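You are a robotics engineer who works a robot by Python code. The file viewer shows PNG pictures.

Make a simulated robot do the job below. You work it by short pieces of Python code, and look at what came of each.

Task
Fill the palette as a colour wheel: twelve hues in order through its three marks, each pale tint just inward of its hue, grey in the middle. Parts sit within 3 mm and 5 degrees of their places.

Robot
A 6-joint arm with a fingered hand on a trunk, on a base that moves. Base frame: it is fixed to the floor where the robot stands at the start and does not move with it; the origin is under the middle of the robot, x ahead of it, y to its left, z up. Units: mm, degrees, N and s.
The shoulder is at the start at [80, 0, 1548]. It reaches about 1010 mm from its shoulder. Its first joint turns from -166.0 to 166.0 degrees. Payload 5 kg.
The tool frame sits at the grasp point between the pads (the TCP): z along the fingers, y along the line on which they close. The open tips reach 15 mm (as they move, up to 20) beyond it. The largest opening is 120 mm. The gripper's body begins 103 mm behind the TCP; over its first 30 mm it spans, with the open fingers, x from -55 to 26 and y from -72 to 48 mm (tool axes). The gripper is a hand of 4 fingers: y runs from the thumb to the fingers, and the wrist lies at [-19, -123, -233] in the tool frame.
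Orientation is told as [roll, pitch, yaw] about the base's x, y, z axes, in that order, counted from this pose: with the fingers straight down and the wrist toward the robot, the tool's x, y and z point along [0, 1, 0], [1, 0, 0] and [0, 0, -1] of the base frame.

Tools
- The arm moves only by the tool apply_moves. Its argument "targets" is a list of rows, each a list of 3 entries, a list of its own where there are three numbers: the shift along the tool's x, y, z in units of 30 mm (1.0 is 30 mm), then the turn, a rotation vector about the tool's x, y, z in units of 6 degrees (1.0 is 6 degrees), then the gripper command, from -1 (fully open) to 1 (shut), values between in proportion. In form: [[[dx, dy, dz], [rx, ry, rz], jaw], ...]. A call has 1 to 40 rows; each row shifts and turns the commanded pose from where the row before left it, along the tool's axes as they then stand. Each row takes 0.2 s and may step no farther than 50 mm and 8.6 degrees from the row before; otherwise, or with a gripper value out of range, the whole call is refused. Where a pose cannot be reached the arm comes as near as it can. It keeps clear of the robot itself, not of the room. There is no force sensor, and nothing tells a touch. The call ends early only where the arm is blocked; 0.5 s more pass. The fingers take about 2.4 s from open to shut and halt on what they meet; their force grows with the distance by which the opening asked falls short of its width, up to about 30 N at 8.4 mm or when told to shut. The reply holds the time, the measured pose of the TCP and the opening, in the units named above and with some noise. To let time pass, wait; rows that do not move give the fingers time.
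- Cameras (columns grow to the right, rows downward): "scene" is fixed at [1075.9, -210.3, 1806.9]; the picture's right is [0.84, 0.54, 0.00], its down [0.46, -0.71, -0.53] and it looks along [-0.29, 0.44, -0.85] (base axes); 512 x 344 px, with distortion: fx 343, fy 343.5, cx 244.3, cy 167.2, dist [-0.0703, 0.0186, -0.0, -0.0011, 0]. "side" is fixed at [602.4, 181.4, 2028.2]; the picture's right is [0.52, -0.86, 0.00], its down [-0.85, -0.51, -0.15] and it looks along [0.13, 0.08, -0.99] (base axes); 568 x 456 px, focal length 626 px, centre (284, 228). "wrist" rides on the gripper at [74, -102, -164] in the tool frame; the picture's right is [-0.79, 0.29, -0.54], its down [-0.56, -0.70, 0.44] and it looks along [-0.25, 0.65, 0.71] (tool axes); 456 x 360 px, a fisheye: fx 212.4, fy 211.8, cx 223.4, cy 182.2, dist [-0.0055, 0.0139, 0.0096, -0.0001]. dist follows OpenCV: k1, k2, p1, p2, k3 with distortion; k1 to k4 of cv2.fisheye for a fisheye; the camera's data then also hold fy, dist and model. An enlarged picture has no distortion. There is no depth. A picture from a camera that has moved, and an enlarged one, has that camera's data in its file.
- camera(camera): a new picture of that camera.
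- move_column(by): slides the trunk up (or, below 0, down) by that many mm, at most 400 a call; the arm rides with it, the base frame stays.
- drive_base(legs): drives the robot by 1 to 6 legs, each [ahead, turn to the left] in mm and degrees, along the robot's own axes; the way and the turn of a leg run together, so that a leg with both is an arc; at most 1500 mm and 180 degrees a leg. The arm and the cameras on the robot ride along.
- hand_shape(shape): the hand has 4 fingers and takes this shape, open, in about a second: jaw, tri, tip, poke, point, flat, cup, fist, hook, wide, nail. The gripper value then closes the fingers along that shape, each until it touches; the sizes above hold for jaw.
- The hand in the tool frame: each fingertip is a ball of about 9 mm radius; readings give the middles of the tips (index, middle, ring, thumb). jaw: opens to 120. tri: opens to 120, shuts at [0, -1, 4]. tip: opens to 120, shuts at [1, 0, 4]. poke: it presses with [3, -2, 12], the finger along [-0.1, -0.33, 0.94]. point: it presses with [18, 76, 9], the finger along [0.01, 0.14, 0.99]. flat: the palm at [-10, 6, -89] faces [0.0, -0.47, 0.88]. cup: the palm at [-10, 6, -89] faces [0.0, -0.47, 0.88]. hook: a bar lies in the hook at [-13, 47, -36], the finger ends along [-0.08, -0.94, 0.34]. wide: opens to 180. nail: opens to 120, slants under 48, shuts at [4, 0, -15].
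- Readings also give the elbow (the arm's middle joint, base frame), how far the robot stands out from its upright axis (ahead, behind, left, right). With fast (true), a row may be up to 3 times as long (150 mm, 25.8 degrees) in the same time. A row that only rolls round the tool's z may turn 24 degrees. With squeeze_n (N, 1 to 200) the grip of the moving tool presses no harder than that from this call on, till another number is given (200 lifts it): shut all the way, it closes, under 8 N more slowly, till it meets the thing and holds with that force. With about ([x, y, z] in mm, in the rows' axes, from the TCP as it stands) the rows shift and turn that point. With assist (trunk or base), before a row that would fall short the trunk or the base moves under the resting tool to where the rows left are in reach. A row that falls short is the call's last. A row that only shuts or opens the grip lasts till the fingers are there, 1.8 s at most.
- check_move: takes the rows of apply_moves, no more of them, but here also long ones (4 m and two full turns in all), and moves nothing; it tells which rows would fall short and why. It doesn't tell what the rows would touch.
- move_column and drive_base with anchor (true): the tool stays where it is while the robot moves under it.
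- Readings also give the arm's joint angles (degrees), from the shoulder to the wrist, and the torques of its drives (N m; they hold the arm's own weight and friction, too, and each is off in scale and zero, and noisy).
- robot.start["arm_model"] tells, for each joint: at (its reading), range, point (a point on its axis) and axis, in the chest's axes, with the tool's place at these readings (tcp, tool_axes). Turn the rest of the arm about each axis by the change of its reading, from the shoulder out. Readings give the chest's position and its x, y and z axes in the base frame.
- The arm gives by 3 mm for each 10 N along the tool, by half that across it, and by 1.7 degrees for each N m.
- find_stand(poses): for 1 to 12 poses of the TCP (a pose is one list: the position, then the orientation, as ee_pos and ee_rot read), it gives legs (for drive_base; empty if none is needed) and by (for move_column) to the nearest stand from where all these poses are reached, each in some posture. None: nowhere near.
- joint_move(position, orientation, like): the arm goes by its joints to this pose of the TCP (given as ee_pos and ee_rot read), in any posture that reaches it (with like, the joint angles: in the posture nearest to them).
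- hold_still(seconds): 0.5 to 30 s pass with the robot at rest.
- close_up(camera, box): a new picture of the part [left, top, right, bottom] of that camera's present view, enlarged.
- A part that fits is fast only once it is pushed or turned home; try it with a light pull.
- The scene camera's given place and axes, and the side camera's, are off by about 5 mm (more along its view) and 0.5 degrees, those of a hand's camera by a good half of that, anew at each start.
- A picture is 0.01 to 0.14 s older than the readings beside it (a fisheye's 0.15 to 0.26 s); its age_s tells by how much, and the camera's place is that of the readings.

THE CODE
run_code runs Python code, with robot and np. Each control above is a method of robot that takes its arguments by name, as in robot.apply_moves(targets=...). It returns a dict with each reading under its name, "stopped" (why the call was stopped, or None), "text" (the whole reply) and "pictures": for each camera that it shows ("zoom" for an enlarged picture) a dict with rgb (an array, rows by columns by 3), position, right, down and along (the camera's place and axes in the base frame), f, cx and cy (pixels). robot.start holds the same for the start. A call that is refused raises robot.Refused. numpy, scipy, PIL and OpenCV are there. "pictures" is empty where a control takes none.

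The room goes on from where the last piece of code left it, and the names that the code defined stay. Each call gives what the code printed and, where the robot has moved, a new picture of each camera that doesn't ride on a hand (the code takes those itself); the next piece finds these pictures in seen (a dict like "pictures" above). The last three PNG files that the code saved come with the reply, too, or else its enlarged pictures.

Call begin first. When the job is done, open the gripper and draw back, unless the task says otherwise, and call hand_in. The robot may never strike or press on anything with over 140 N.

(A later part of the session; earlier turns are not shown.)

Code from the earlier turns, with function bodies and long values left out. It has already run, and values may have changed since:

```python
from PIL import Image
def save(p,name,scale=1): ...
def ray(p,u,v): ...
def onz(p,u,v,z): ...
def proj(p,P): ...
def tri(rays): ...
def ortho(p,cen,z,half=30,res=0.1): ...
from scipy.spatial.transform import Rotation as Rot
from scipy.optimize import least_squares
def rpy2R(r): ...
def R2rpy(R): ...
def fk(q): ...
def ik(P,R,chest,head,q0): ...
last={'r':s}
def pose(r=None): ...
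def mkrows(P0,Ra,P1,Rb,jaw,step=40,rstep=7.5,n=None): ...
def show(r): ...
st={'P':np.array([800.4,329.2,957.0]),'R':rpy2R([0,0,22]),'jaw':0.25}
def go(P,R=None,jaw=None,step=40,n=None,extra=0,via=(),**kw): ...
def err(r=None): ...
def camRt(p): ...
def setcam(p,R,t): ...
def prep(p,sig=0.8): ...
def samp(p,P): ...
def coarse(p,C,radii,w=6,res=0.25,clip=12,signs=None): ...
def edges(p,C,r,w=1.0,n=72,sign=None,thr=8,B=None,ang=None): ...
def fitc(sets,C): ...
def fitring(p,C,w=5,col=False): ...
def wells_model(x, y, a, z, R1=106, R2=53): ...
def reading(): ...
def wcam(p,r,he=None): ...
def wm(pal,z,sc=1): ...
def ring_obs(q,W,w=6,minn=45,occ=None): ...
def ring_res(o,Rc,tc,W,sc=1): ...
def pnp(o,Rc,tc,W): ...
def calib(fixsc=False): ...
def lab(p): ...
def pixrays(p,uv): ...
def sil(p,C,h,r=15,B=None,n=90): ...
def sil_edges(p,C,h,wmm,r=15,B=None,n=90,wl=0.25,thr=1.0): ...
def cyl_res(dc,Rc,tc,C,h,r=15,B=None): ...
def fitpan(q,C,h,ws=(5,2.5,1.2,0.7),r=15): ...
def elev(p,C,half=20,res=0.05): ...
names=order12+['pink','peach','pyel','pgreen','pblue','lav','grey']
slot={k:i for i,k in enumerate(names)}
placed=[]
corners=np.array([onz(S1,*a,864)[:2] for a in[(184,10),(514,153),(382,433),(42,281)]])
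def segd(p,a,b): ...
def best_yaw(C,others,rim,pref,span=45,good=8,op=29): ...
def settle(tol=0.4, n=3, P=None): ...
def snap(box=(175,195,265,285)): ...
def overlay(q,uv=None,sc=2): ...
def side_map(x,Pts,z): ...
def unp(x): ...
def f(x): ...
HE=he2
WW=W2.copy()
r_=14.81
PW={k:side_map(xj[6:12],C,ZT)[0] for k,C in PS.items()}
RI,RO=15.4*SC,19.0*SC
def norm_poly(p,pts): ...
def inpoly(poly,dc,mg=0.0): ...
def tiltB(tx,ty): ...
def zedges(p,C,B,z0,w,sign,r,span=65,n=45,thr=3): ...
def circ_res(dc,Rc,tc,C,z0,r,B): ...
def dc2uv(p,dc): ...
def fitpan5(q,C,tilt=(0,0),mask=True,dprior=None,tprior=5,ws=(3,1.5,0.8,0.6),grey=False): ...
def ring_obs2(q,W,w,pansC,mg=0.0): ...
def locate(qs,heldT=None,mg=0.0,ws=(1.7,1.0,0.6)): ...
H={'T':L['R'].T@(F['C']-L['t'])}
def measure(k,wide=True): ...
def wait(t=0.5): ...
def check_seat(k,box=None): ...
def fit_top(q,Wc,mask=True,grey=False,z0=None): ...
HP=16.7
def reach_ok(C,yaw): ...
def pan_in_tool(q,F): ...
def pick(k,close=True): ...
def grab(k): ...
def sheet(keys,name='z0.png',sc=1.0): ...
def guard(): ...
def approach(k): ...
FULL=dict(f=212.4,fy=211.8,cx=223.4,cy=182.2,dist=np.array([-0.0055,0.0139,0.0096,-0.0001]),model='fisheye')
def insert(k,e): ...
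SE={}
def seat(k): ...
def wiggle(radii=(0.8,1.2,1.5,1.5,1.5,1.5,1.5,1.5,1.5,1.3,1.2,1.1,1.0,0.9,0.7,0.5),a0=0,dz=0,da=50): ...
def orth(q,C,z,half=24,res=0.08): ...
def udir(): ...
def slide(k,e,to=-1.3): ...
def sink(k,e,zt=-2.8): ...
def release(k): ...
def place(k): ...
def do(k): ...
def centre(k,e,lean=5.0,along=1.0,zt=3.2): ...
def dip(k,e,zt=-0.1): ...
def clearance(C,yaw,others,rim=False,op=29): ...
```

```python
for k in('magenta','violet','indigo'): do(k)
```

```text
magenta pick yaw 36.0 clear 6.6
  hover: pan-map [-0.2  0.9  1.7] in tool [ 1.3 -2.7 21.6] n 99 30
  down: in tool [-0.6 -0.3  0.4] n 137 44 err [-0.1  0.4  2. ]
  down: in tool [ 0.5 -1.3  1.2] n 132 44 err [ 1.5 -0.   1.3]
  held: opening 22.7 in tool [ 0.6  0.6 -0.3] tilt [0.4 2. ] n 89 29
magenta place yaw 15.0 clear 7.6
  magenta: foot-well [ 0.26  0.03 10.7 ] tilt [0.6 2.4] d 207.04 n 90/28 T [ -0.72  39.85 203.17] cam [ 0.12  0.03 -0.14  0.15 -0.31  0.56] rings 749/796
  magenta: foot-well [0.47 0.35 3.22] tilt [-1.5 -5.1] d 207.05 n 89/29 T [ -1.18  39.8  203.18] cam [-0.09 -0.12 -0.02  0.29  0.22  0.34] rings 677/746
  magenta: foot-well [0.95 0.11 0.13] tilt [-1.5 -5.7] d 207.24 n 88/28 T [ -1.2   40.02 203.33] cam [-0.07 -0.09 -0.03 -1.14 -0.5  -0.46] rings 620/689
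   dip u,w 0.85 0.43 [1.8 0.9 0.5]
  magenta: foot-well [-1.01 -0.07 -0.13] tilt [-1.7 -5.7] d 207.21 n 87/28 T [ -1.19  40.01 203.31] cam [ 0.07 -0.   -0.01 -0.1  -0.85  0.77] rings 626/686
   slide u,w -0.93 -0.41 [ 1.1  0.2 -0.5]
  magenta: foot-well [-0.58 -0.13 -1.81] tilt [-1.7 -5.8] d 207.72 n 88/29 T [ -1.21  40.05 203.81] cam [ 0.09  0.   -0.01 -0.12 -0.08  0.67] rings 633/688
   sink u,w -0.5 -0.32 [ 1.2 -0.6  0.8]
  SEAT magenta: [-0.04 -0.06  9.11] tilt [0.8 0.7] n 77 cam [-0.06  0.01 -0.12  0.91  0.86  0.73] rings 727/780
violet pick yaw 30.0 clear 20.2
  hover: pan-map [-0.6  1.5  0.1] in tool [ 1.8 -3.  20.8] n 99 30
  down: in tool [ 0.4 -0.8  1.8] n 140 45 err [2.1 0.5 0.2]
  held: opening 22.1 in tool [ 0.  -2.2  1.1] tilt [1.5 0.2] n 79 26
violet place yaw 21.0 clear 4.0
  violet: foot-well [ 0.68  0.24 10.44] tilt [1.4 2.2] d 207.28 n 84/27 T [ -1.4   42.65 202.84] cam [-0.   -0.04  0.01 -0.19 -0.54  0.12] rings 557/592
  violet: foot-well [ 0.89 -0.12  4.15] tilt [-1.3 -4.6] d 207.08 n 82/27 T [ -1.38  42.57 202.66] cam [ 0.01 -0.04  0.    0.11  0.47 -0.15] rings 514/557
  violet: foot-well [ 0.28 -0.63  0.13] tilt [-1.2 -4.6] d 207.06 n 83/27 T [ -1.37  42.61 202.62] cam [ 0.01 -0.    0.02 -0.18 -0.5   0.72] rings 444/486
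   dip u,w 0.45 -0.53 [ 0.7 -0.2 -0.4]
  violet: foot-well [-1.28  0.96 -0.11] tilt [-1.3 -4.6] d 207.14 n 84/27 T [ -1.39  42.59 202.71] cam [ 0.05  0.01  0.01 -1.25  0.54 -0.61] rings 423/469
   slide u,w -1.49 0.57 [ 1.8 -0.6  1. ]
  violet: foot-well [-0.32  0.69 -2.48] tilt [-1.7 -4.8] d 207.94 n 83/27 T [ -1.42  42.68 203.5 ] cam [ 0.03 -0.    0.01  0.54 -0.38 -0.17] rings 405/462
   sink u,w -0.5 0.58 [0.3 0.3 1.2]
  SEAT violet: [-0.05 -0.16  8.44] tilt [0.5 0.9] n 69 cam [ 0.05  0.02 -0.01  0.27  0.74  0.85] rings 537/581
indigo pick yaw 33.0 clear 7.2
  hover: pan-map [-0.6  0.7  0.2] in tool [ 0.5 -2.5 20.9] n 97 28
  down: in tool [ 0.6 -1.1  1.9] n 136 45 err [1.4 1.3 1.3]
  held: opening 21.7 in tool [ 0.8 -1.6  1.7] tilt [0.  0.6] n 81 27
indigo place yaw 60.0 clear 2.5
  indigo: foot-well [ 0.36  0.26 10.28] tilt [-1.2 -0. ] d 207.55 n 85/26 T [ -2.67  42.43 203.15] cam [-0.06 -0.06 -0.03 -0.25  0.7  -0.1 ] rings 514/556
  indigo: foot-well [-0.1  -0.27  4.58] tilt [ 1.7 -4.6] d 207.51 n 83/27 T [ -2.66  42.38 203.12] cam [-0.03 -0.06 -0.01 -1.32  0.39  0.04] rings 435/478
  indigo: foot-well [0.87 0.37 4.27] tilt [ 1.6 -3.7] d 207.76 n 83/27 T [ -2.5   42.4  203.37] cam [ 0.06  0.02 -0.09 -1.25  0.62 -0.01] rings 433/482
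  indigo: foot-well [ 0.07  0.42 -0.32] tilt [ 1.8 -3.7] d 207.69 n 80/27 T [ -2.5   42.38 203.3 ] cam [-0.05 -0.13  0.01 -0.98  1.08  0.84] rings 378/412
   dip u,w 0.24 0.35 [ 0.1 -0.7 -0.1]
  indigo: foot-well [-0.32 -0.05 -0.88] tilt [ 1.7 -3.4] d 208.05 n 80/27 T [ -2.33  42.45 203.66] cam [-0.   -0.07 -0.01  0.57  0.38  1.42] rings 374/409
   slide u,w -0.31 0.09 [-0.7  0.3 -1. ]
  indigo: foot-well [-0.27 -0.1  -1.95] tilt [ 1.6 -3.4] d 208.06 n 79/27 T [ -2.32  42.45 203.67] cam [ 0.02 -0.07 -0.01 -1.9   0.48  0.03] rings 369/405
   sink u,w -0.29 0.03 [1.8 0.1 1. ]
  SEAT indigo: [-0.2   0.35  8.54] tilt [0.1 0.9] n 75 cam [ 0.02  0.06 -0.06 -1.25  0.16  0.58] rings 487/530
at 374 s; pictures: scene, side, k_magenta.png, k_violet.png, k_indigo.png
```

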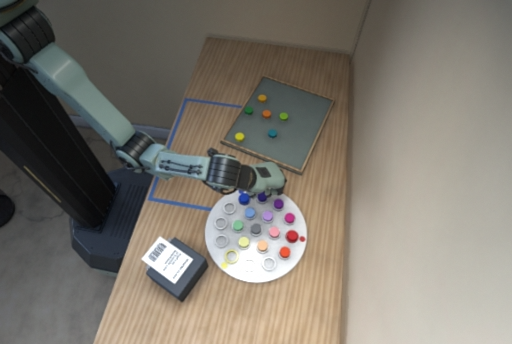

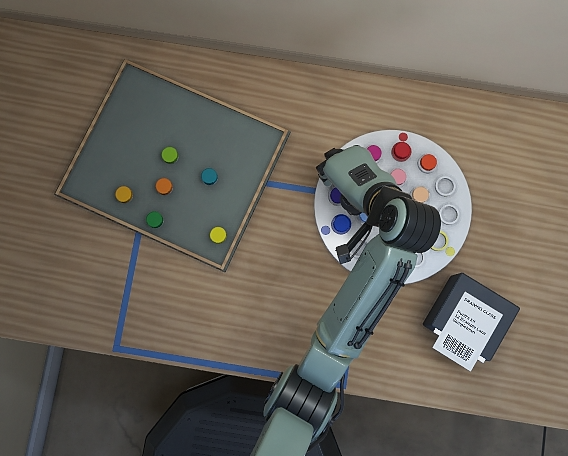

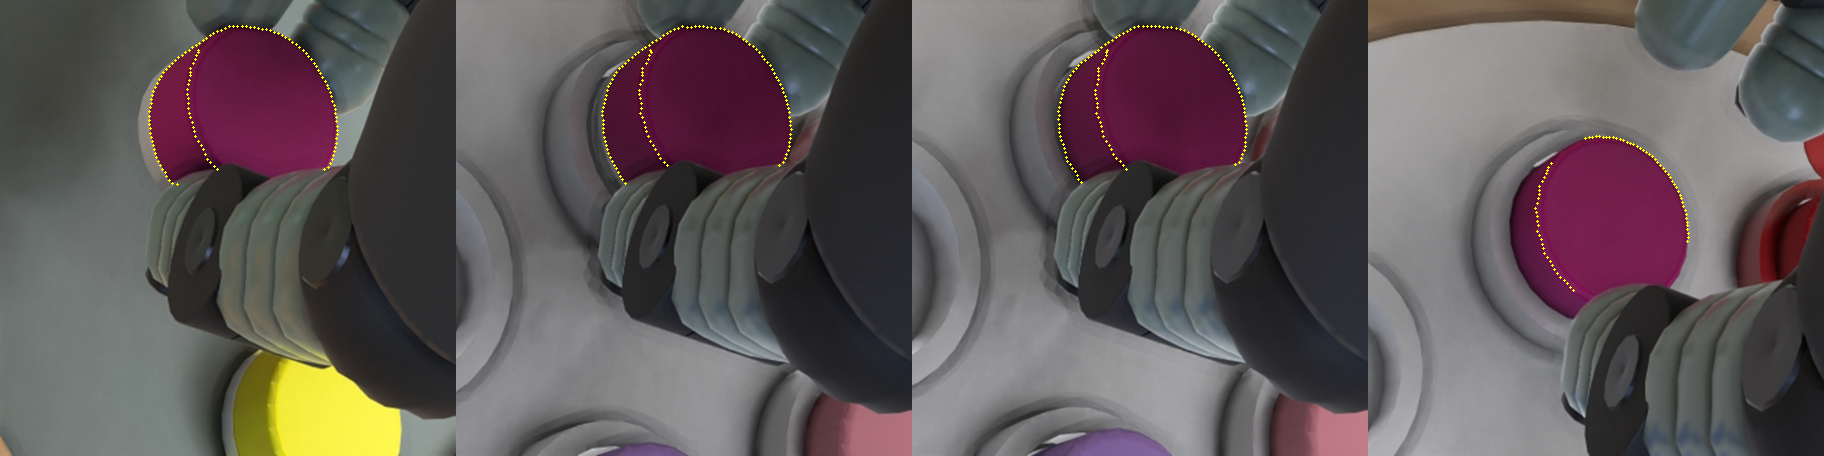

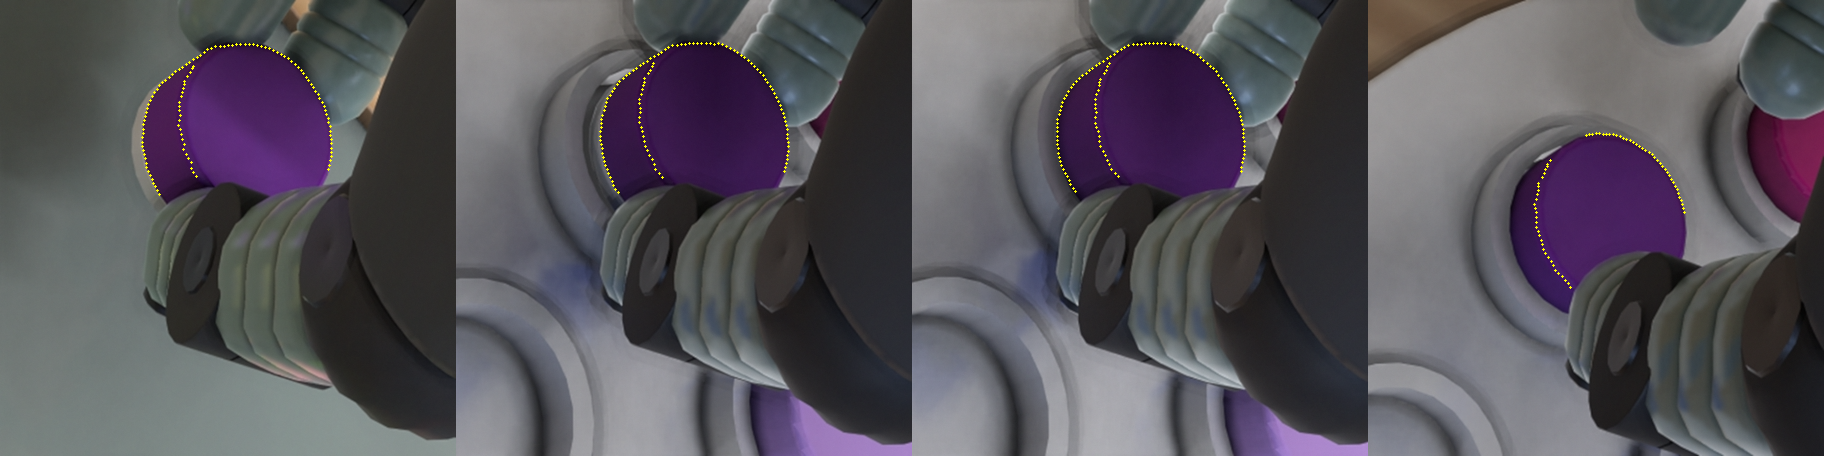

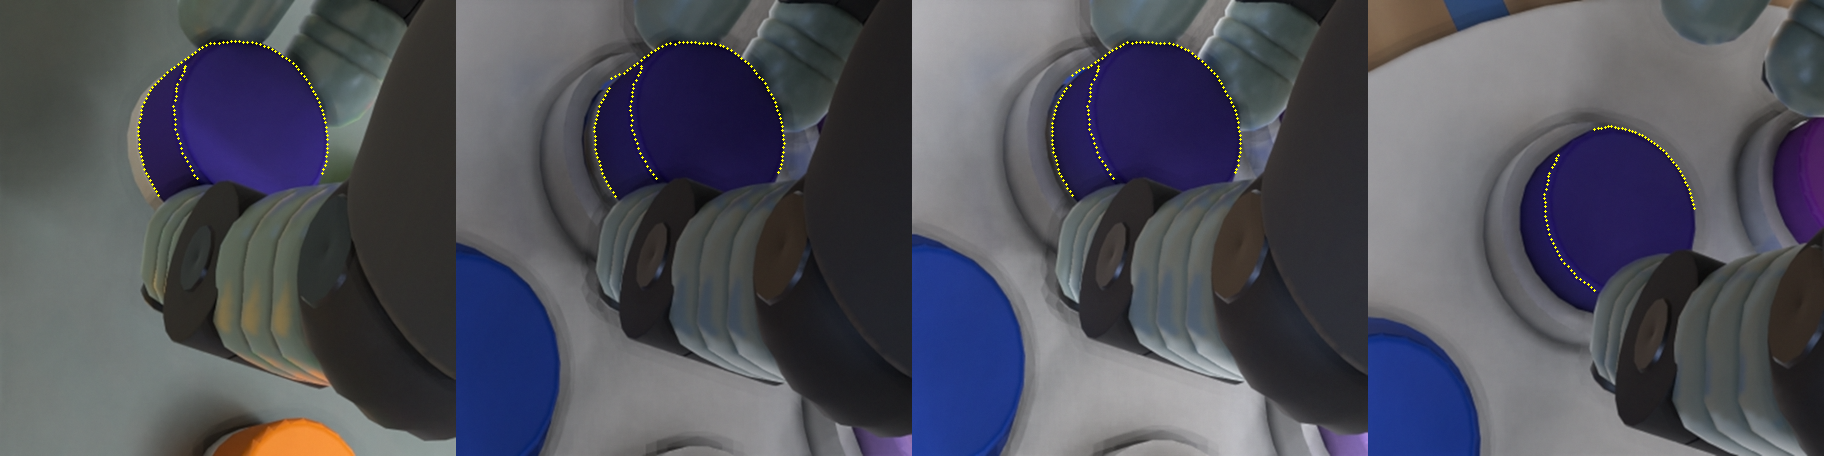

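```python
for k in('orange','amber','yellow'): do(k)
```

```text
orange pick yaw 63.0 clear 7.2
  hover: pan-map [-0.5 -0.1  0.2] in tool [ 0.7 -2.3 19.9] n 97 28
  down: in tool [-0.  -0.9  1.9] n 136 44 err [1.7 1.4 1.6]
  held: opening 21.6 in tool [-0.3 -0.6  1. ] tilt [-1.2  1.7] n 84 25
orange place yaw 15.0 clear 7.6
  orange: foot-well [-0.45  0.2  10.89] tilt [2.  2.2] d 207.73 n 88/27 T [ -0.75  41.87 203.46] cam [ 0.01  0.02  0.11  0.81 -0.55 -0.06] rings 680/724
  orange: foot-well [-0.06 -0.23  3.65] tilt [-1.7 -5.2] d 207.69 n 85/28 T [ -0.84  42.11 203.37] cam [-0.04  0.01  0.09 -0.73  0.09  0.3 ] rings 570/616
  orange: foot-well [ 0.57 -0.41  0.51] tilt [-1.5 -5.4] d 208.00 n 87/28 T [ -0.87  42.18 203.67] cam [-0.03  0.03  0.09 -1.09  0.01  0.35] rings 509/557
   dip u,w 0.68 -0.17 [ 0.4 -0.4  0.6]
  orange: foot-well [-0.94  0.11 -1.08] tilt [-1.8 -5.3] d 208.08 n 88/28 T [ -0.87  42.18 203.76] cam [-0.04  0.04  0.08  0.2   0.13 -0.06] rings 497/539
   slide u,w -0.92 -0.26 [-0.6 -0.8  0.2]
  orange: foot-well [-0.47 -0.37 -3.08] tilt [-3.8 -4.1] d 209.12 n 85/26 T [ -0.73  42.19 204.82] cam [-0.04  0.04  0.08  0.55  0.7   0.6 ] rings 490/528
   sink u,w -0.29 -0.52 [-1.  -1.  -0.4]
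  SEAT orange: [-0.1  -0.3   8.66] tilt [0.6 0.5] n 70 cam [ 0.03 -0.    0.08  0.49  0.45  0.84] rings 649/682
amber pick yaw 30.0 clear 6.5
  hover: pan-map [-0.6 -0.4  0.6] in tool [ 0.4 -3.9 20.9] n 95 28
  down: in tool [ 0.1 -0.8  1.6] n 138 42 err [1.5 1.3 2.2]
  held: opening 20.4 in tool [ 0.3 -1.2  0.5] tilt [-0.5  1.7] n 81 25
amber place yaw -9.0 clear 4.4
  amber: foot-well [-0.88  0.04  9.95] tilt [2.6 0.7] d 207.11 n 84/27 T [ -1.54  42.35 202.73] cam [ 0.02  0.01  0.05  0.53 -1.08  0.13] rings 672/711
  amber: foot-well [0.16 0.58 4.3 ] tilt [-3.4 -2.3] d 206.50 n 85/27 T [ -1.73  41.96 202.18] cam [-0.01 -0.08 -0.09  0.12  0.05 -0.33] rings 567/611
  amber: foot-well [0.23 0.32 4.22] tilt [-3.3 -2.5] d 206.37 n 84/27 T [ -1.59  42.07 202.03] cam [-0.   -0.08 -0.09  0.12  0.04 -0.02] rings 569/609
  amber: foot-well [ 1.24 -0.71  1.  ] tilt [-3.  -3.3] d 206.48 n 84/27 T [ -1.55  42.25 202.11] cam [-0.   -0.05 -0.08  0.33 -1.13  0.11] rings 558/588
   dip u,w 1.37 0.4 [0.1 1.2 1.4]
  amber: foot-well [-0.94  0.15 -1.92] tilt [-3.1 -3.8] d 207.15 n 84/27 T [ -1.6  42.7 202.7] cam [ 0.   -0.06 -0.09  1.14 -0.01 -0.83] rings 525/550
   slide u,w -0.76 -0.58 [-1.  -0.3  1.1]
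  amber: foot-well [-1.08  0.52 -2.18] tilt [-3.8 -3.7] d 207.47 n 83/27 T [ -1.59  42.7  203.02] cam [-0.   -0.01 -0.08 -0.05 -0.3  -0.11] rings 516/550
   sink u,w -1.12 -0.43 [-0.   0.7  1. ]
  SEAT amber: [-0.23 -0.25  8.46] tilt [1.1 0.3] n 72 cam [-0.02 -0.03 -0.13 -0.13  0.09 -0.09] rings 652/683
yellow pick yaw 30.0 clear 7.2
  hover: pan-map [-1.  -0.1  0.9] in tool [ 0.3 -2.5 19.3] n 96 26
  down: in tool [-0.2 -1.5  1.6] n 135 42 err [1.6 1.5 0.4]
  held: opening 22.7 in tool [ 0.1 -2.5  0.2] tilt [1.1 2.1] n 80 26
yellow place yaw 6.0 clear 0.2
  yellow: foot-well [0.01 0.38 9.25] tilt [1.  1.3] d 206.73 n 84/25 T [ -1.76  42.63 202.27] cam [-0.01 -0.03 -0.06  2.01 -0.77  0.95] rings 614/636
  yellow: foot-well [ 0.45 -0.17  4.52] tilt [-3.  -3.9] d 206.55 n 84/26 T [ -1.77  42.52 202.12] cam [ 0.07 -0.08 -0.01 -0.17  0.26  0.42] rings 579/601
  yellow: foot-well [ 0.81 -0.23  0.86] tilt [-2.8 -4.4] d 206.39 n 84/26 T [ -1.71  42.55 201.94] cam [ 0.09 -0.07  0.01  1.37 -1.49 -0.05] rings 538/563
   dip u,w 0.81 0.22 [-1.3  1.3  0.7]
  yellow: foot-well [ 0.59  0.16 -2.83] tilt [-4.2 -5.1] d 209.06 n 82/26 T [ -2.2   42.91 204.6 ] cam [ 0.09 -0.08  0.01 -0.09  0.19 -0.27] rings 524/550
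   slide u,w 0.42 0.44 [-0.  -0.   0.3]
  yellow: foot-well [ 0.18  0.35 -2.19] tilt [-4.2 -4.8] d 208.33 n 85/25 T [ -2.21  42.75 203.89] cam [ 0.09 -0.07  0.    0.04  0.12 -0.12] rings 523/552
   sink u,w -0.02 0.39 [-0.  -0.   0.1]
  SEAT yellow: [-0.15 -0.21  9.15] tilt [ 1.7 -0.3] n 70 cam [ 0.01  0.05  0.03  0.89 -0.59  0.59] rings 616/639
at 437 s; pictures: scene, side, k_orange.png, k_amber.png, k_yellow.png
```

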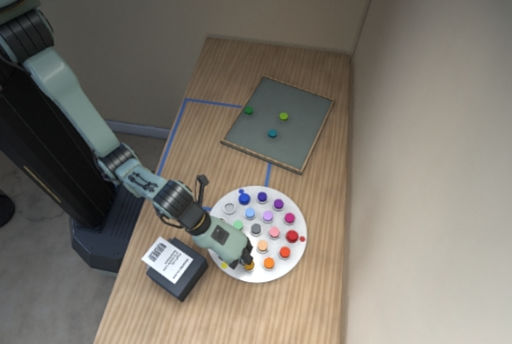

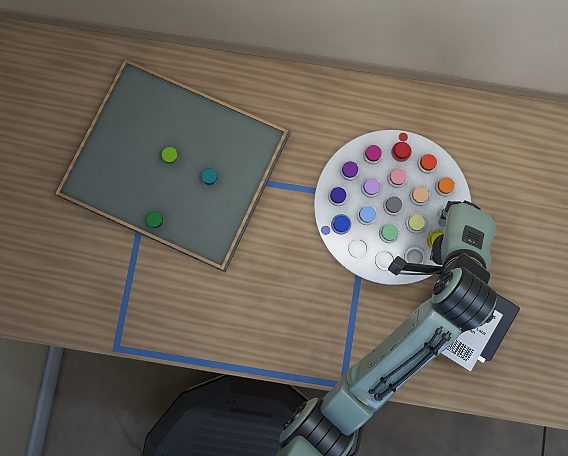

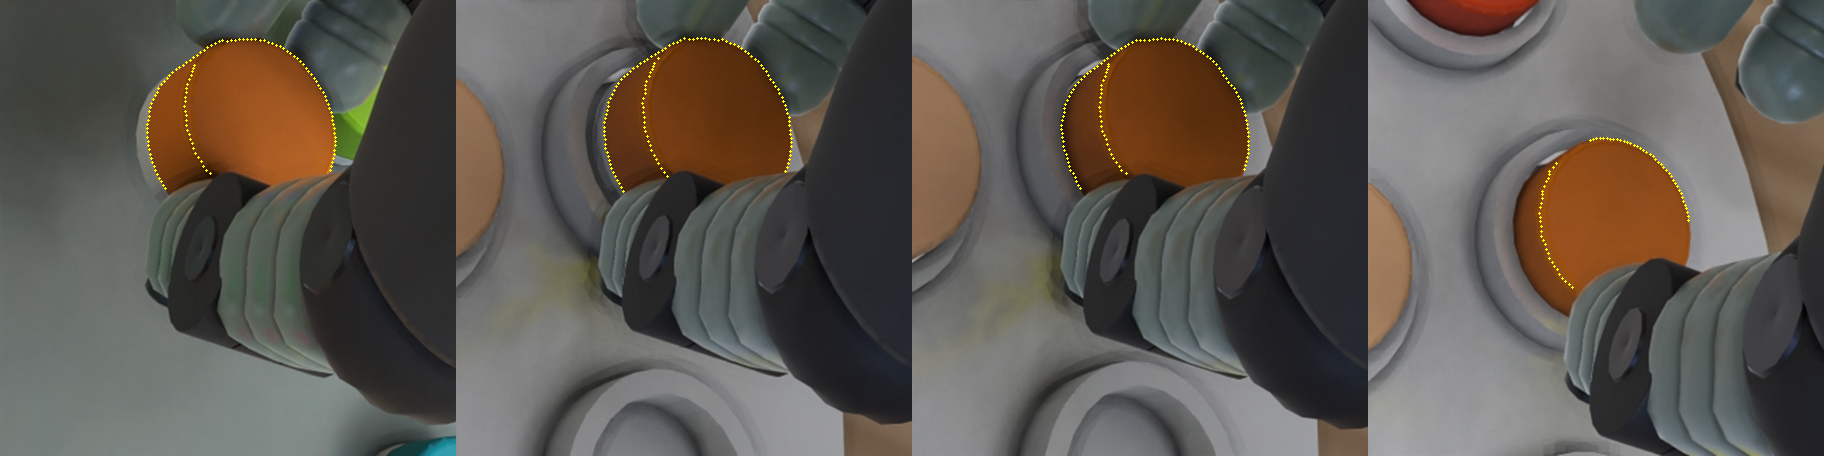

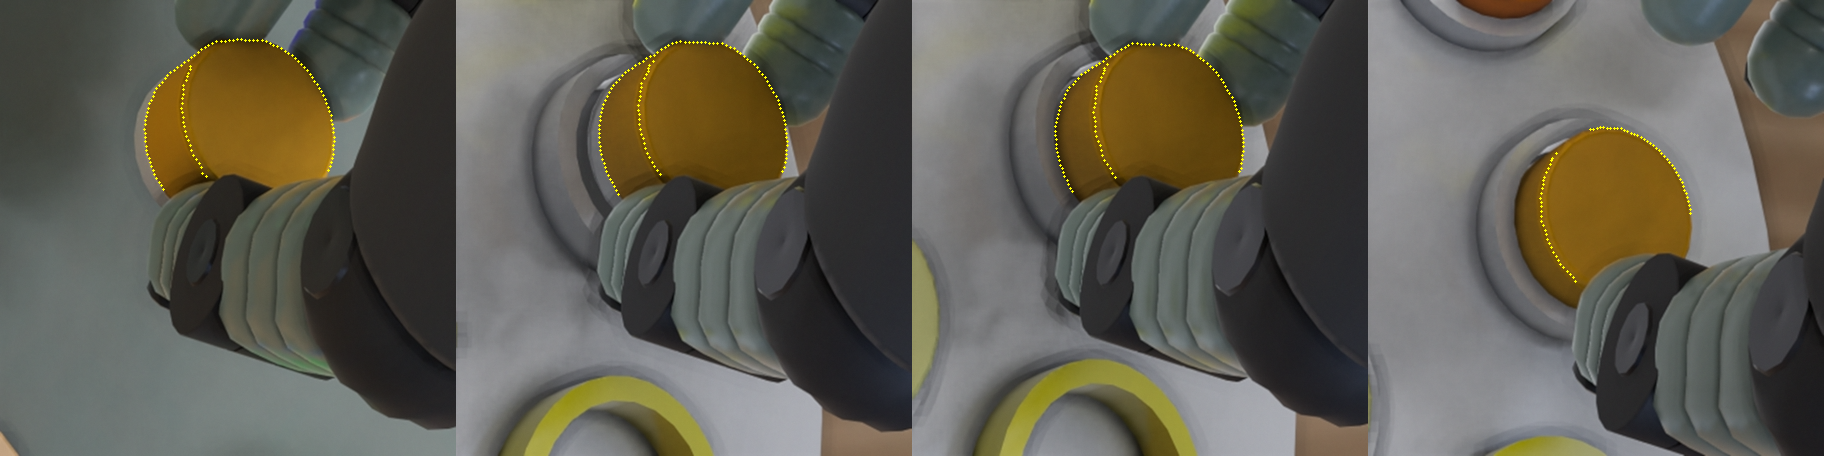

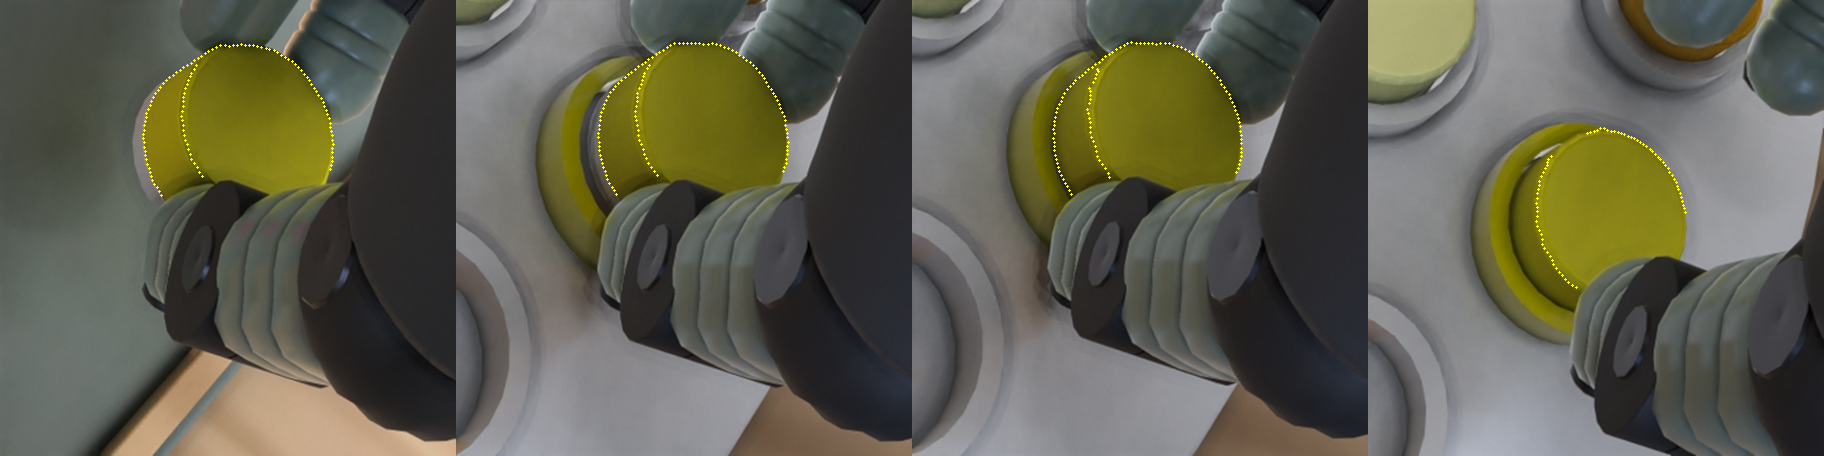

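```python
for k in('green','yelgr','teal'): do(k)
```

```text
green pick yaw 75.0 clear 4.3
  hover: pan-map [-0.3 -0.1  0.6] in tool [ 1.1 -2.3 20.9] n 98 29
  down: in tool [-0.1 -1.2  1.2] n 139 45 err [1.2 0.6 0.7]
  held: opening 23.4 in tool [ 0.2 -1.8  0.4] tilt [-0.5  2.3] n 84 27
green place yaw -30.0 clear 5.3
  green: foot-well [1.   0.75 8.89] tilt [ 3.  -0.4] d 207.12 n 86/26 T [ -1.35  42.09 202.79] cam [-0.03  0.07 -0.01  0.59 -1.2  -1.34] rings 471/512
  green: foot-well [-0.59 -0.89  4.67] tilt [-4.  -2.1] d 206.67 n 84/27 T [ -1.14  42.28 202.3 ] cam [-0.02 -0.03 -0.13  1.11 -0.61 -0.74] rings 402/461
  green: foot-well [ 0.42 -0.42  4.21] tilt [-4.1 -2. ] d 206.80 n 84/27 T [ -1.15  42.29 202.42] cam [-0.02 -0.03 -0.13 -0.19 -0.56  0.1 ] rings 410/454
  green: foot-well [ 0.66 -0.53  0.3 ] tilt [-4.1 -2. ] d 206.83 n 85/27 T [ -1.15  42.31 202.45] cam [ 0.02 -0.02 -0.11  2.24 -0.56  0.43] rings 363/402
   dip u,w 0.74 0.41 [-1.3  0.8 -0.2]
  green: foot-well [-0.49  1.48 -0.61] tilt [-4. -2.] d 206.69 n 82/27 T [ -1.13  42.31 202.31] cam [ 0.04  0.   -0.11  2.29 -0.71  0.69] rings 377/408
   slide u,w -1.55 0.12 [-1.3  1.  -1. ]
  green: foot-well [ 0.15  0.23 -3.49] tilt [-3.4  0.3] d 208.83 n 75/13 T [ -1.02  42.16 204.53] cam [ 0.01 -0.04 -0.13  0.3   0.03 -0.95] rings 362/405
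   sink u,w -0.15 0.23 [0.8 0.4 0.9]
  SEAT green: [-0.16 -0.07  8.85] tilt [1.2 0. ] n 70 cam [ 0.01  0.06 -0.09  0.27 -0.53  0.15] rings 458/504
yelgr pick yaw 30.0 clear 52.6
  hover: pan-map [-1.   0.3  0.6] in tool [ 0.4 -2.3 19.4] n 96 28
  down: in tool [ 0.3 -1.7  1.4] n 134 45 err [ 0.8  1.2 -0.8]
  held: opening 24.0 in tool [ 0.7 -0.7  0.7] tilt [1.9 2. ] n 84 29
yelgr place yaw 21.0 clear 4.0
  yelgr: foot-well [0.8  1.58 9.79] tilt [2.1 1.8] d 207.61 n 85/29 T [ -1.55  41.15 203.48] cam [-0.06  0.   -0.04 -1.28  1.17  0.11] rings 437/468
  yelgr: foot-well [-0.01 -0.5   4.46] tilt [-1.5 -4.1] d 207.29 n 85/28 T [ -1.53  41.01 203.19] cam [-0.01 -0.05 -0.02 -0.6   0.07  0.85] rings 371/417
  yelgr: foot-well [ 0.47 -0.91  0.52] tilt [-2.1 -4.1] d 207.31 n 87/28 T [ -1.54  40.98 203.21] cam [-0.03  0.01 -0.05 -0.19 -0.26  0.93] rings 333/374
   dip u,w 0.7 -0.75 [ 0.8  0.6 -0.4]
  yelgr: foot-well [-1.25  0.68 -0.6 ] tilt [-2.1 -4.1] d 207.36 n 87/28 T [ -1.54  40.98 203.26] cam [-0.04  0.04 -0.06  0.84  0.79 -0.17] rings 317/356
   slide u,w -1.39 0.3 [-0.1  0.1  0.3]
  yelgr: foot-well [ 0.1  -0.04 -3.78] tilt [-2.5 -4.6] d 209.07 n 87/28 T [ -1.57  41.17 204.97] cam [-0.02 -0.03 -0.04  0.03 -0.3   0.94] rings 310/343
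   sink u,w 0.11 -0.02 [ 0.5  0.7 -1. ]
  SEAT yelgr: [-0.05  0.11  9.01] tilt [ 1.6 -0. ] n 67 cam [-0.08  0.    0.01 -0.19 -0.14  0.3 ] rings 420/450
teal pick yaw 30.0 clear 70.2
  hover: pan-map [-1.1  1.4  0.6] in tool [ 2.1 -2.3 19.2] n 100 28
  down: in tool [-0.8 -1.2  2.1] n 133 45 err [1.6 0.9 0.5]
  down: in tool [ 0.4 -1.3  0.8] n 139 41 err [ 1.7 -1.  -0.5]
  held: opening 21.6 in tool [ 0.2 -0.8  0.4] tilt [1.5 0.8] n 82 26
teal place yaw 15.0 clear 7.6
  teal: foot-well [0.81 1.   9.19] tilt [1.3 1.8] d 207.44 n 90/27 T [ -0.61  41.45 203.26] cam [-0.03 -0.01 -0.03  0.44 -0.27  0.25] rings 231/263
  teal: foot-well [-0.54 -0.08  4.67] tilt [-1.5 -4.3] d 206.93 n 89/27 T [ -0.56  41.33 202.76] cam [-0.05 -0.09 -0.08 -0.07  0.84  0.49] rings 179/242
  teal: foot-well [ 0.88 -0.18  3.69] tilt [-0.2 -4.9] d 206.43 n 88/27 T [ -0.54  41.45 202.23] cam [-0.04 -0.06 -0.1  -0.18  0.75  0.57] rings 191/249
  teal: foot-well [ 0.73 -0.39  0.63] tilt [-1.  -5.8] d 206.50 n 89/26 T [ -0.62  41.34 202.32] cam [-0.    0.07 -0.01  1.09 -0.77 -0.81] rings 151/201
   dip u,w 0.82 -0.1 [-0.6  1.4  0.5]
  teal: foot-well [-0.9   0.09 -0.64] tilt [-0.6 -5.3] d 206.46 n 86/28 T [ -0.64  41.37 202.27] cam [-0.06 -0.08 -0.04  0.2   0.73  0.42] rings 141/185
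   slide u,w -0.87 -0.23 [ 0.5 -0.3 -1.7]
  teal: foot-well [ 0.31 -0.17 -4.41] tilt [-0.2 -2.2] d 209.40 n 78/14 T [ -0.24  41.46 205.26] cam [-0.04 -0.07 -0.   -1.   -0.46 -0.17] rings 137/175
   sink u,w 0.35 -0.05 [ 1.4  1.  -1.1]
  SEAT teal: [-0.1  -0.21  8.84] tilt [0.6 0.6] n 75 cam [-0.01  0.04  0.01 -0.49  0.66  0.05] rings 180/210
at 503 s; pictures: scene, side, k_green.png, k_yelgr.png, k_teal.png
```

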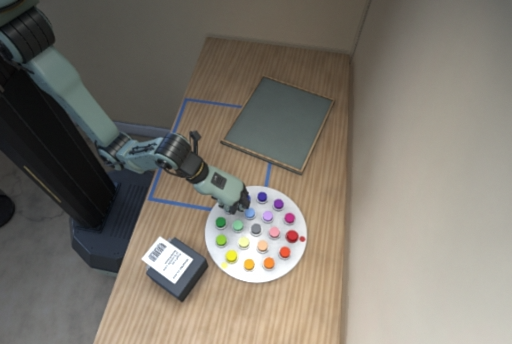

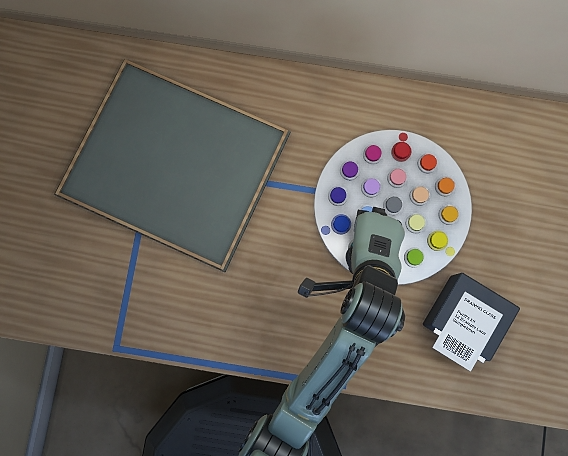

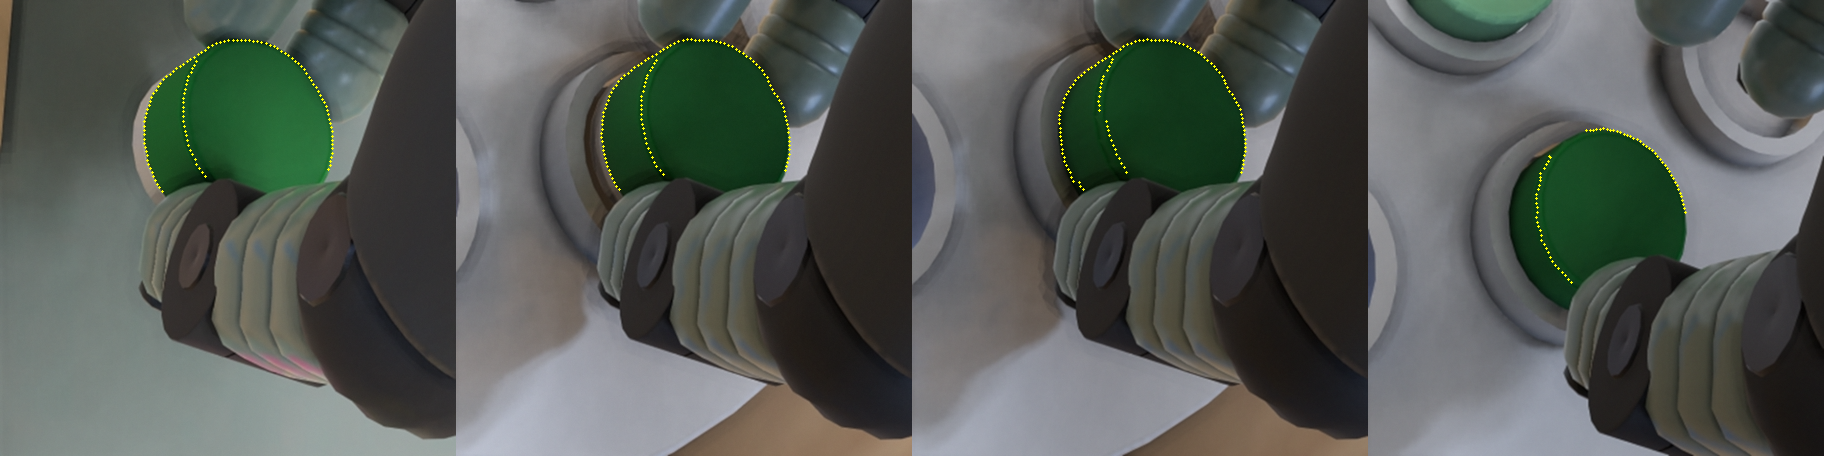

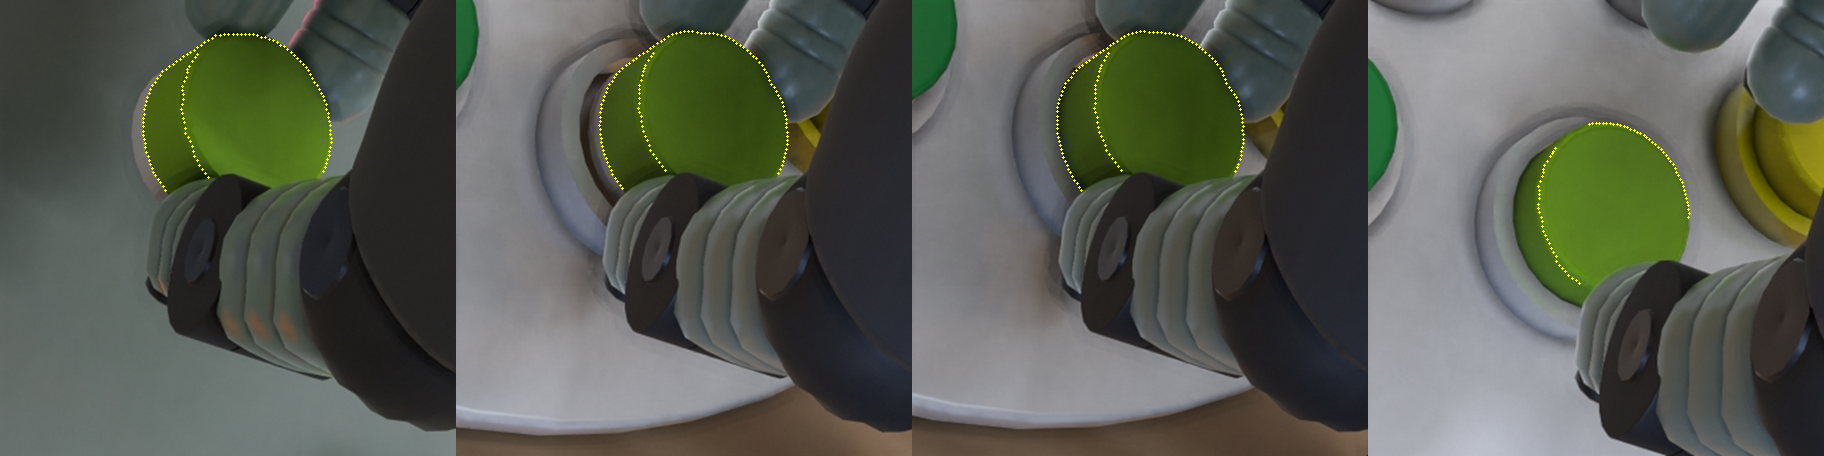

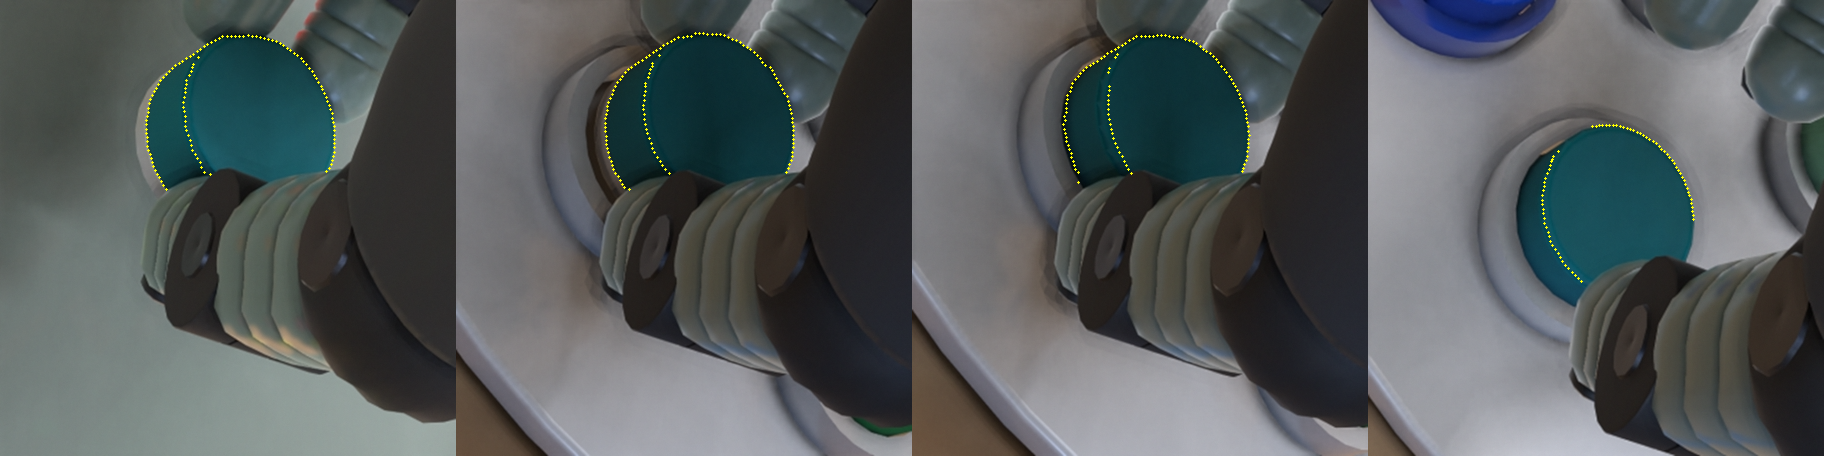

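```python
r=go([770,340,950],rpy2R([0,0,22]),via=[(np.r_[st['P'][:2],940],None,15)],extra=1)
r=robot.move_column(by=200);last['r']=r;st['P'],st['R']=pose(r)
r=go([660,380,1130],rpy2R([0,0,30]),jaw=-1,extra=4);r=wait(2);show(r)
pa=robot.close_up(camera='side',box=[310,125,480,290])['pictures']['zoom'];save(pa,'z0.png',2)
pb=robot.close_up(camera='scene',box=[200,180,312,286])['pictures']['zoom'];save(pb,'z1.png',2)
pc=robot.close_up(camera='scene',box=[208,192,304,274])['pictures']['zoom']
def relcam(q,W):
    Rc,tc=camRt(q);sh=np.zeros(2)
    sc=[]
    for dx in np.arange(-8,8.1,1):
      for dy in np.arange(-8,8.1,1):
        qq=setcam(q,Rc,tc+[dx,dy,0]);a=np.linspace(0,2*np.pi,24,endpoint=False);D=np.c_[np.cos(a),np.sin(a),0*a]
        idx_=[i for i in range(18) if i not in(0,4,8)]
        c=samp(qq,W[idx_][:,None]+[0,0,9]+13.5*D[None])[0];c0=samp(qq,W[idx_][:,None]+[0,0,9]+0*D[None])[0];c1=samp(qq,W[idx_][:,None]+[0,0,9]+17.5*D[None])[0]
        sc.append((np.abs(c-c0).mean()-np.abs(c1-c0).mean(),dx,dy))
    _,dx,dy=min(sc);tc=tc+[dx,dy,0];x=np.zeros(3);c=W[18]
    cam=lambda x:(Rot.from_euler('z',x[2],degrees=True).as_matrix()@Rc,c+Rot.from_euler('z',x[2],degrees=True).as_matrix()@(tc-c)+[x[0],x[1],0])
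    for w in(1.8,1.0,0.7):
        R_,t_=cam(x);qq=setcam(q,R_,t_);ob=[]
        for i,C in enumerate(W):
            v=t_-C;E=edges(qq,C,RO,w,ang=np.arctan2(v[1],v[0])+np.radians(np.linspace(-95,95,40)),sign=None if i in(0,4,8) else -1,thr=5)
            d=(E-t_)@R_;ob.append(np.c_[d/np.linalg.norm(d,axis=1)[:,None],np.full(len(d),i),np.full(len(d),RO)])
        ob=np.vstack(ob);x=least_squares(lambda x:ring_res(ob,*cam(x),W),x,loss='cauchy',f_scale=.25).x
    print('cam shift',dx,dy,x.round(2),len(ob),np.median(abs(ring_res(ob,*cam(x),W))).round(2));return setcam(q,*cam(x))
qa=relcam(pa,WW);qb=relcam(pc,WW)
import colorsys
for k in names:
    Wc=WW[slot[k]];D=[]
    for q in(qa,qb):
        Rc,tc=camRt(q);v=Wc-tc;ang=np.arctan2(v[1],v[0])+np.radians(np.linspace(-80,80,50));C=Wc+[0,0,9]
        for w in(1.8,0.9): E=edges(q,C,r_,w,ang=ang,thr=6);C,n,_=fitc([(E,r_)],C)
        d=C-tc;D.append((tc,d/np.linalg.norm(d)))
    X,ee=tri(D);c=samp(qa,(Wc+[0,0,10])[None])[0][0];h,s_,v_=colorsys.rgb_to_hsv(*c/255)
    print(f"{k:8s} xy,z over rim {(X-Wc).round(1)} | wrist {SE[k][0].round(1) if k in SE else ''} | hue {h*360:.0f} sat {s_:.2f}")
```

```text
{'stopped': None, 'time': 512.2, 'ee_pos': [659.5, 378.6, 1131.2], 'ee_rot': [0.1, -0.4, 29.8], 'opening': 113.3, 'joint angles': [-11.4, 15.8, 0.0, 127.1, -2.4, -105.6, 2.4], 'elbow': [367.1, 168.8, 1114.8]}
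cam shift 1.0 1.0 [-0.5  -0.39  0.14] 716 0.1
cam shift -3.0 -1.0 [-0.78  0.17 -0.25] 741 0.24
red      xy,z over rim [ 0.4  0.1 10.2] | wrist [0.2 0.2 9.5] | hue 357 sat 0.73
redor    xy,z over rim [-0.5  0.2  9.4] | wrist [0.  0.1 9. ] | hue 10 sat 0.76
orange   xy,z over rim [-0.8 -0.1  9.7] | wrist [-0.1 -0.3  8.7] | hue 27 sat 0.78
amber    xy,z over rim [-0.9  0.2  9.5] | wrist [-0.2 -0.2  8.5] | hue 43 sat 0.80
yellow   xy,z over rim [ 0.1 -0.5 12.4] | wrist [-0.2 -0.2  9.1] | hue 59 sat 0.80
yelgr    xy,z over rim [-0.1  0.4  8.9] | wrist [-0.   0.1  9. ] | hue 85 sat 0.72
green    xy,z over rim [-0.2  0.3  8.6] | wrist [-0.2 -0.1  8.9] | hue 136 sat 0.65
teal     xy,z over rim [-0.2  0.1  8.5] | wrist [-0.1 -0.2  8.8] | hue 191 sat 0.72
blue     xy,z over rim [0.2 0.1 8. ] | wrist  | hue 225 sat 0.77
indigo   xy,z over rim [-0.6  0.1  8.5] | wrist [-0.2  0.3  8.5] | hue 247 sat 0.64
violet   xy,z over rim [-0.7 -0.2  8.9] | wrist [-0.1 -0.2  8.4] | hue 276 sat 0.64
magenta  xy,z over rim [-0.5 -0.1  9.1] | wrist [-0.  -0.1  9.1] | hue 325 sat 0.72
pink     xy,z over rim [-0.6  0.2  9.8] | wrist [-0.1 -0.1  8.8] | hue 348 sat 0.33
peach    xy,z over rim [-0.7  0.1 10.2] | wrist [-0.   0.   7.9] | hue 28 sat 0.35
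pyel     xy,z over rim [-0.2  0.6  9.9] | wrist [0.1 0.1 8. ] | hue 66 sat 0.30
pgreen   xy,z over rim [-0.4  0.2 10. ] | wrist [-0.  0.  8.] | hue 143 sat 0.32
pblue    xy,z over rim [ 0.2 -0.4  9.2] | wrist [-0.2 -0.6  9.1] | hue 215 sat 0.45
lav      xy,z over rim [-0.3 -0.7  9.9] | wrist [ 0.2 -0.3  8.9] | hue 266 sat 0.33
grey     xy,z over rim [-0.6  0.1  9.1] | wrist [-0.  -0.   8.4] | hue 212 sat 0.11
at 513 s; pictures: scene, side, z0.png, z1.png
```

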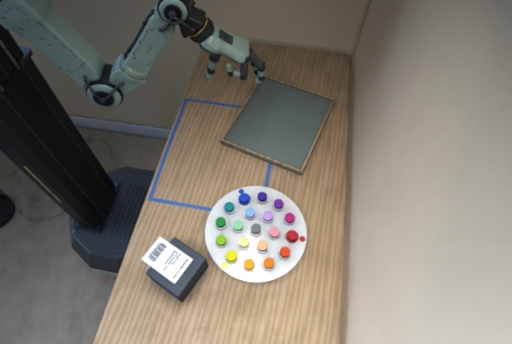

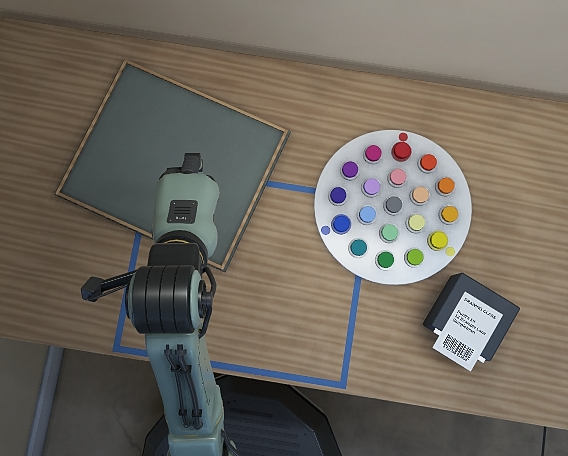

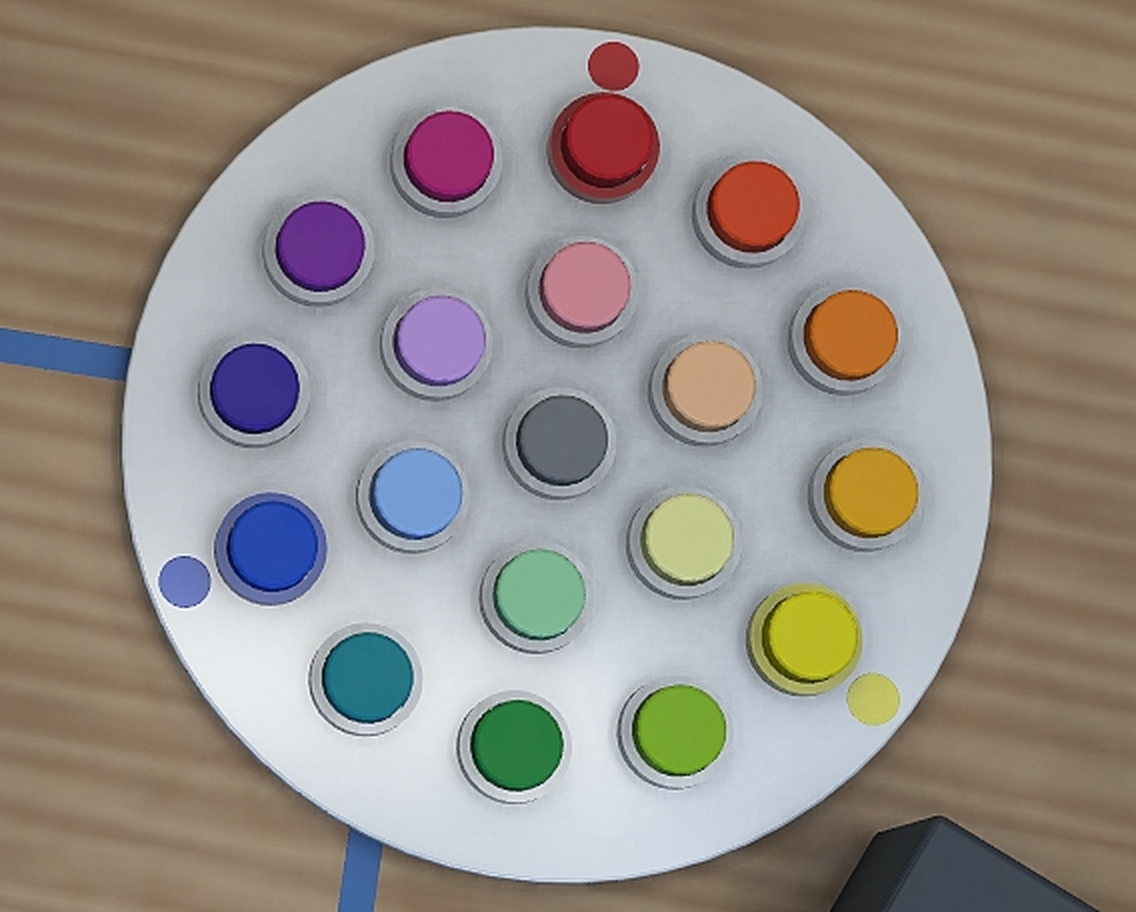

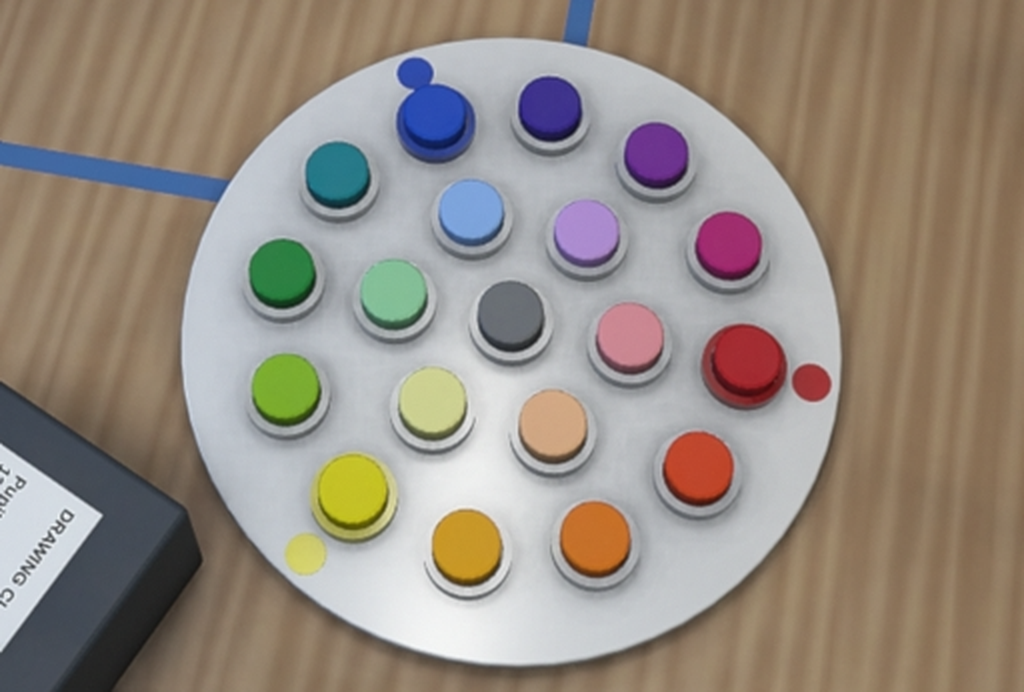

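```python
r=robot.move_column(by=-120);last['r']=r;st['P'],st['R']=pose(r)
ims=[]
for k,P,yw in(('yellow',[840,-5,935],5),('red',[945,135,935],10)):
    go(P,rpy2R([0,0,yw]),jaw=0.0,via=[([P[0],P[1],985],rpy2R([0,0,yw]))],step=20,extra=1);wait()
    wf=snap((110,110,300,300));full=dict(wf);full.update(FULL);Wc=WW[slot[k]]
    u=proj(full,Wc+[0,0,5])[0];q=snap((int(u[0]-30),int(u[1]-30),int(u[0]+30),int(u[1]+30)))
    L=locate([wf,q],None,mg=0.08);qq=setcam(q,L['R'],L['t']);G=fit_top(qq,Wc,mask=False)
    print(k,(G['C']-Wc).round(2),G['tilt'].round(1),G['n'],L['n'],L['N'],L['x'].round(2));ims.append(overlay(qq,G['uv'],1.8))
    go([P[0],P[1],985])
Image.fromarray(np.hstack(ims)).save('z0.png')
```

```text
yellow [-0.11 -0.1   9.12] [ 0.2 -0.3] 96 480 511 [ 0.02  0.04 -0.1   0.82  0.17 -0.09]
red [0.13 0.3  9.78] [0.2 1.2] 99 370 396 [ 0.02  0.06 -0.03 -0.03 -0.23 -0.14]
at 526 s; pictures: scene, side, z0.png
```

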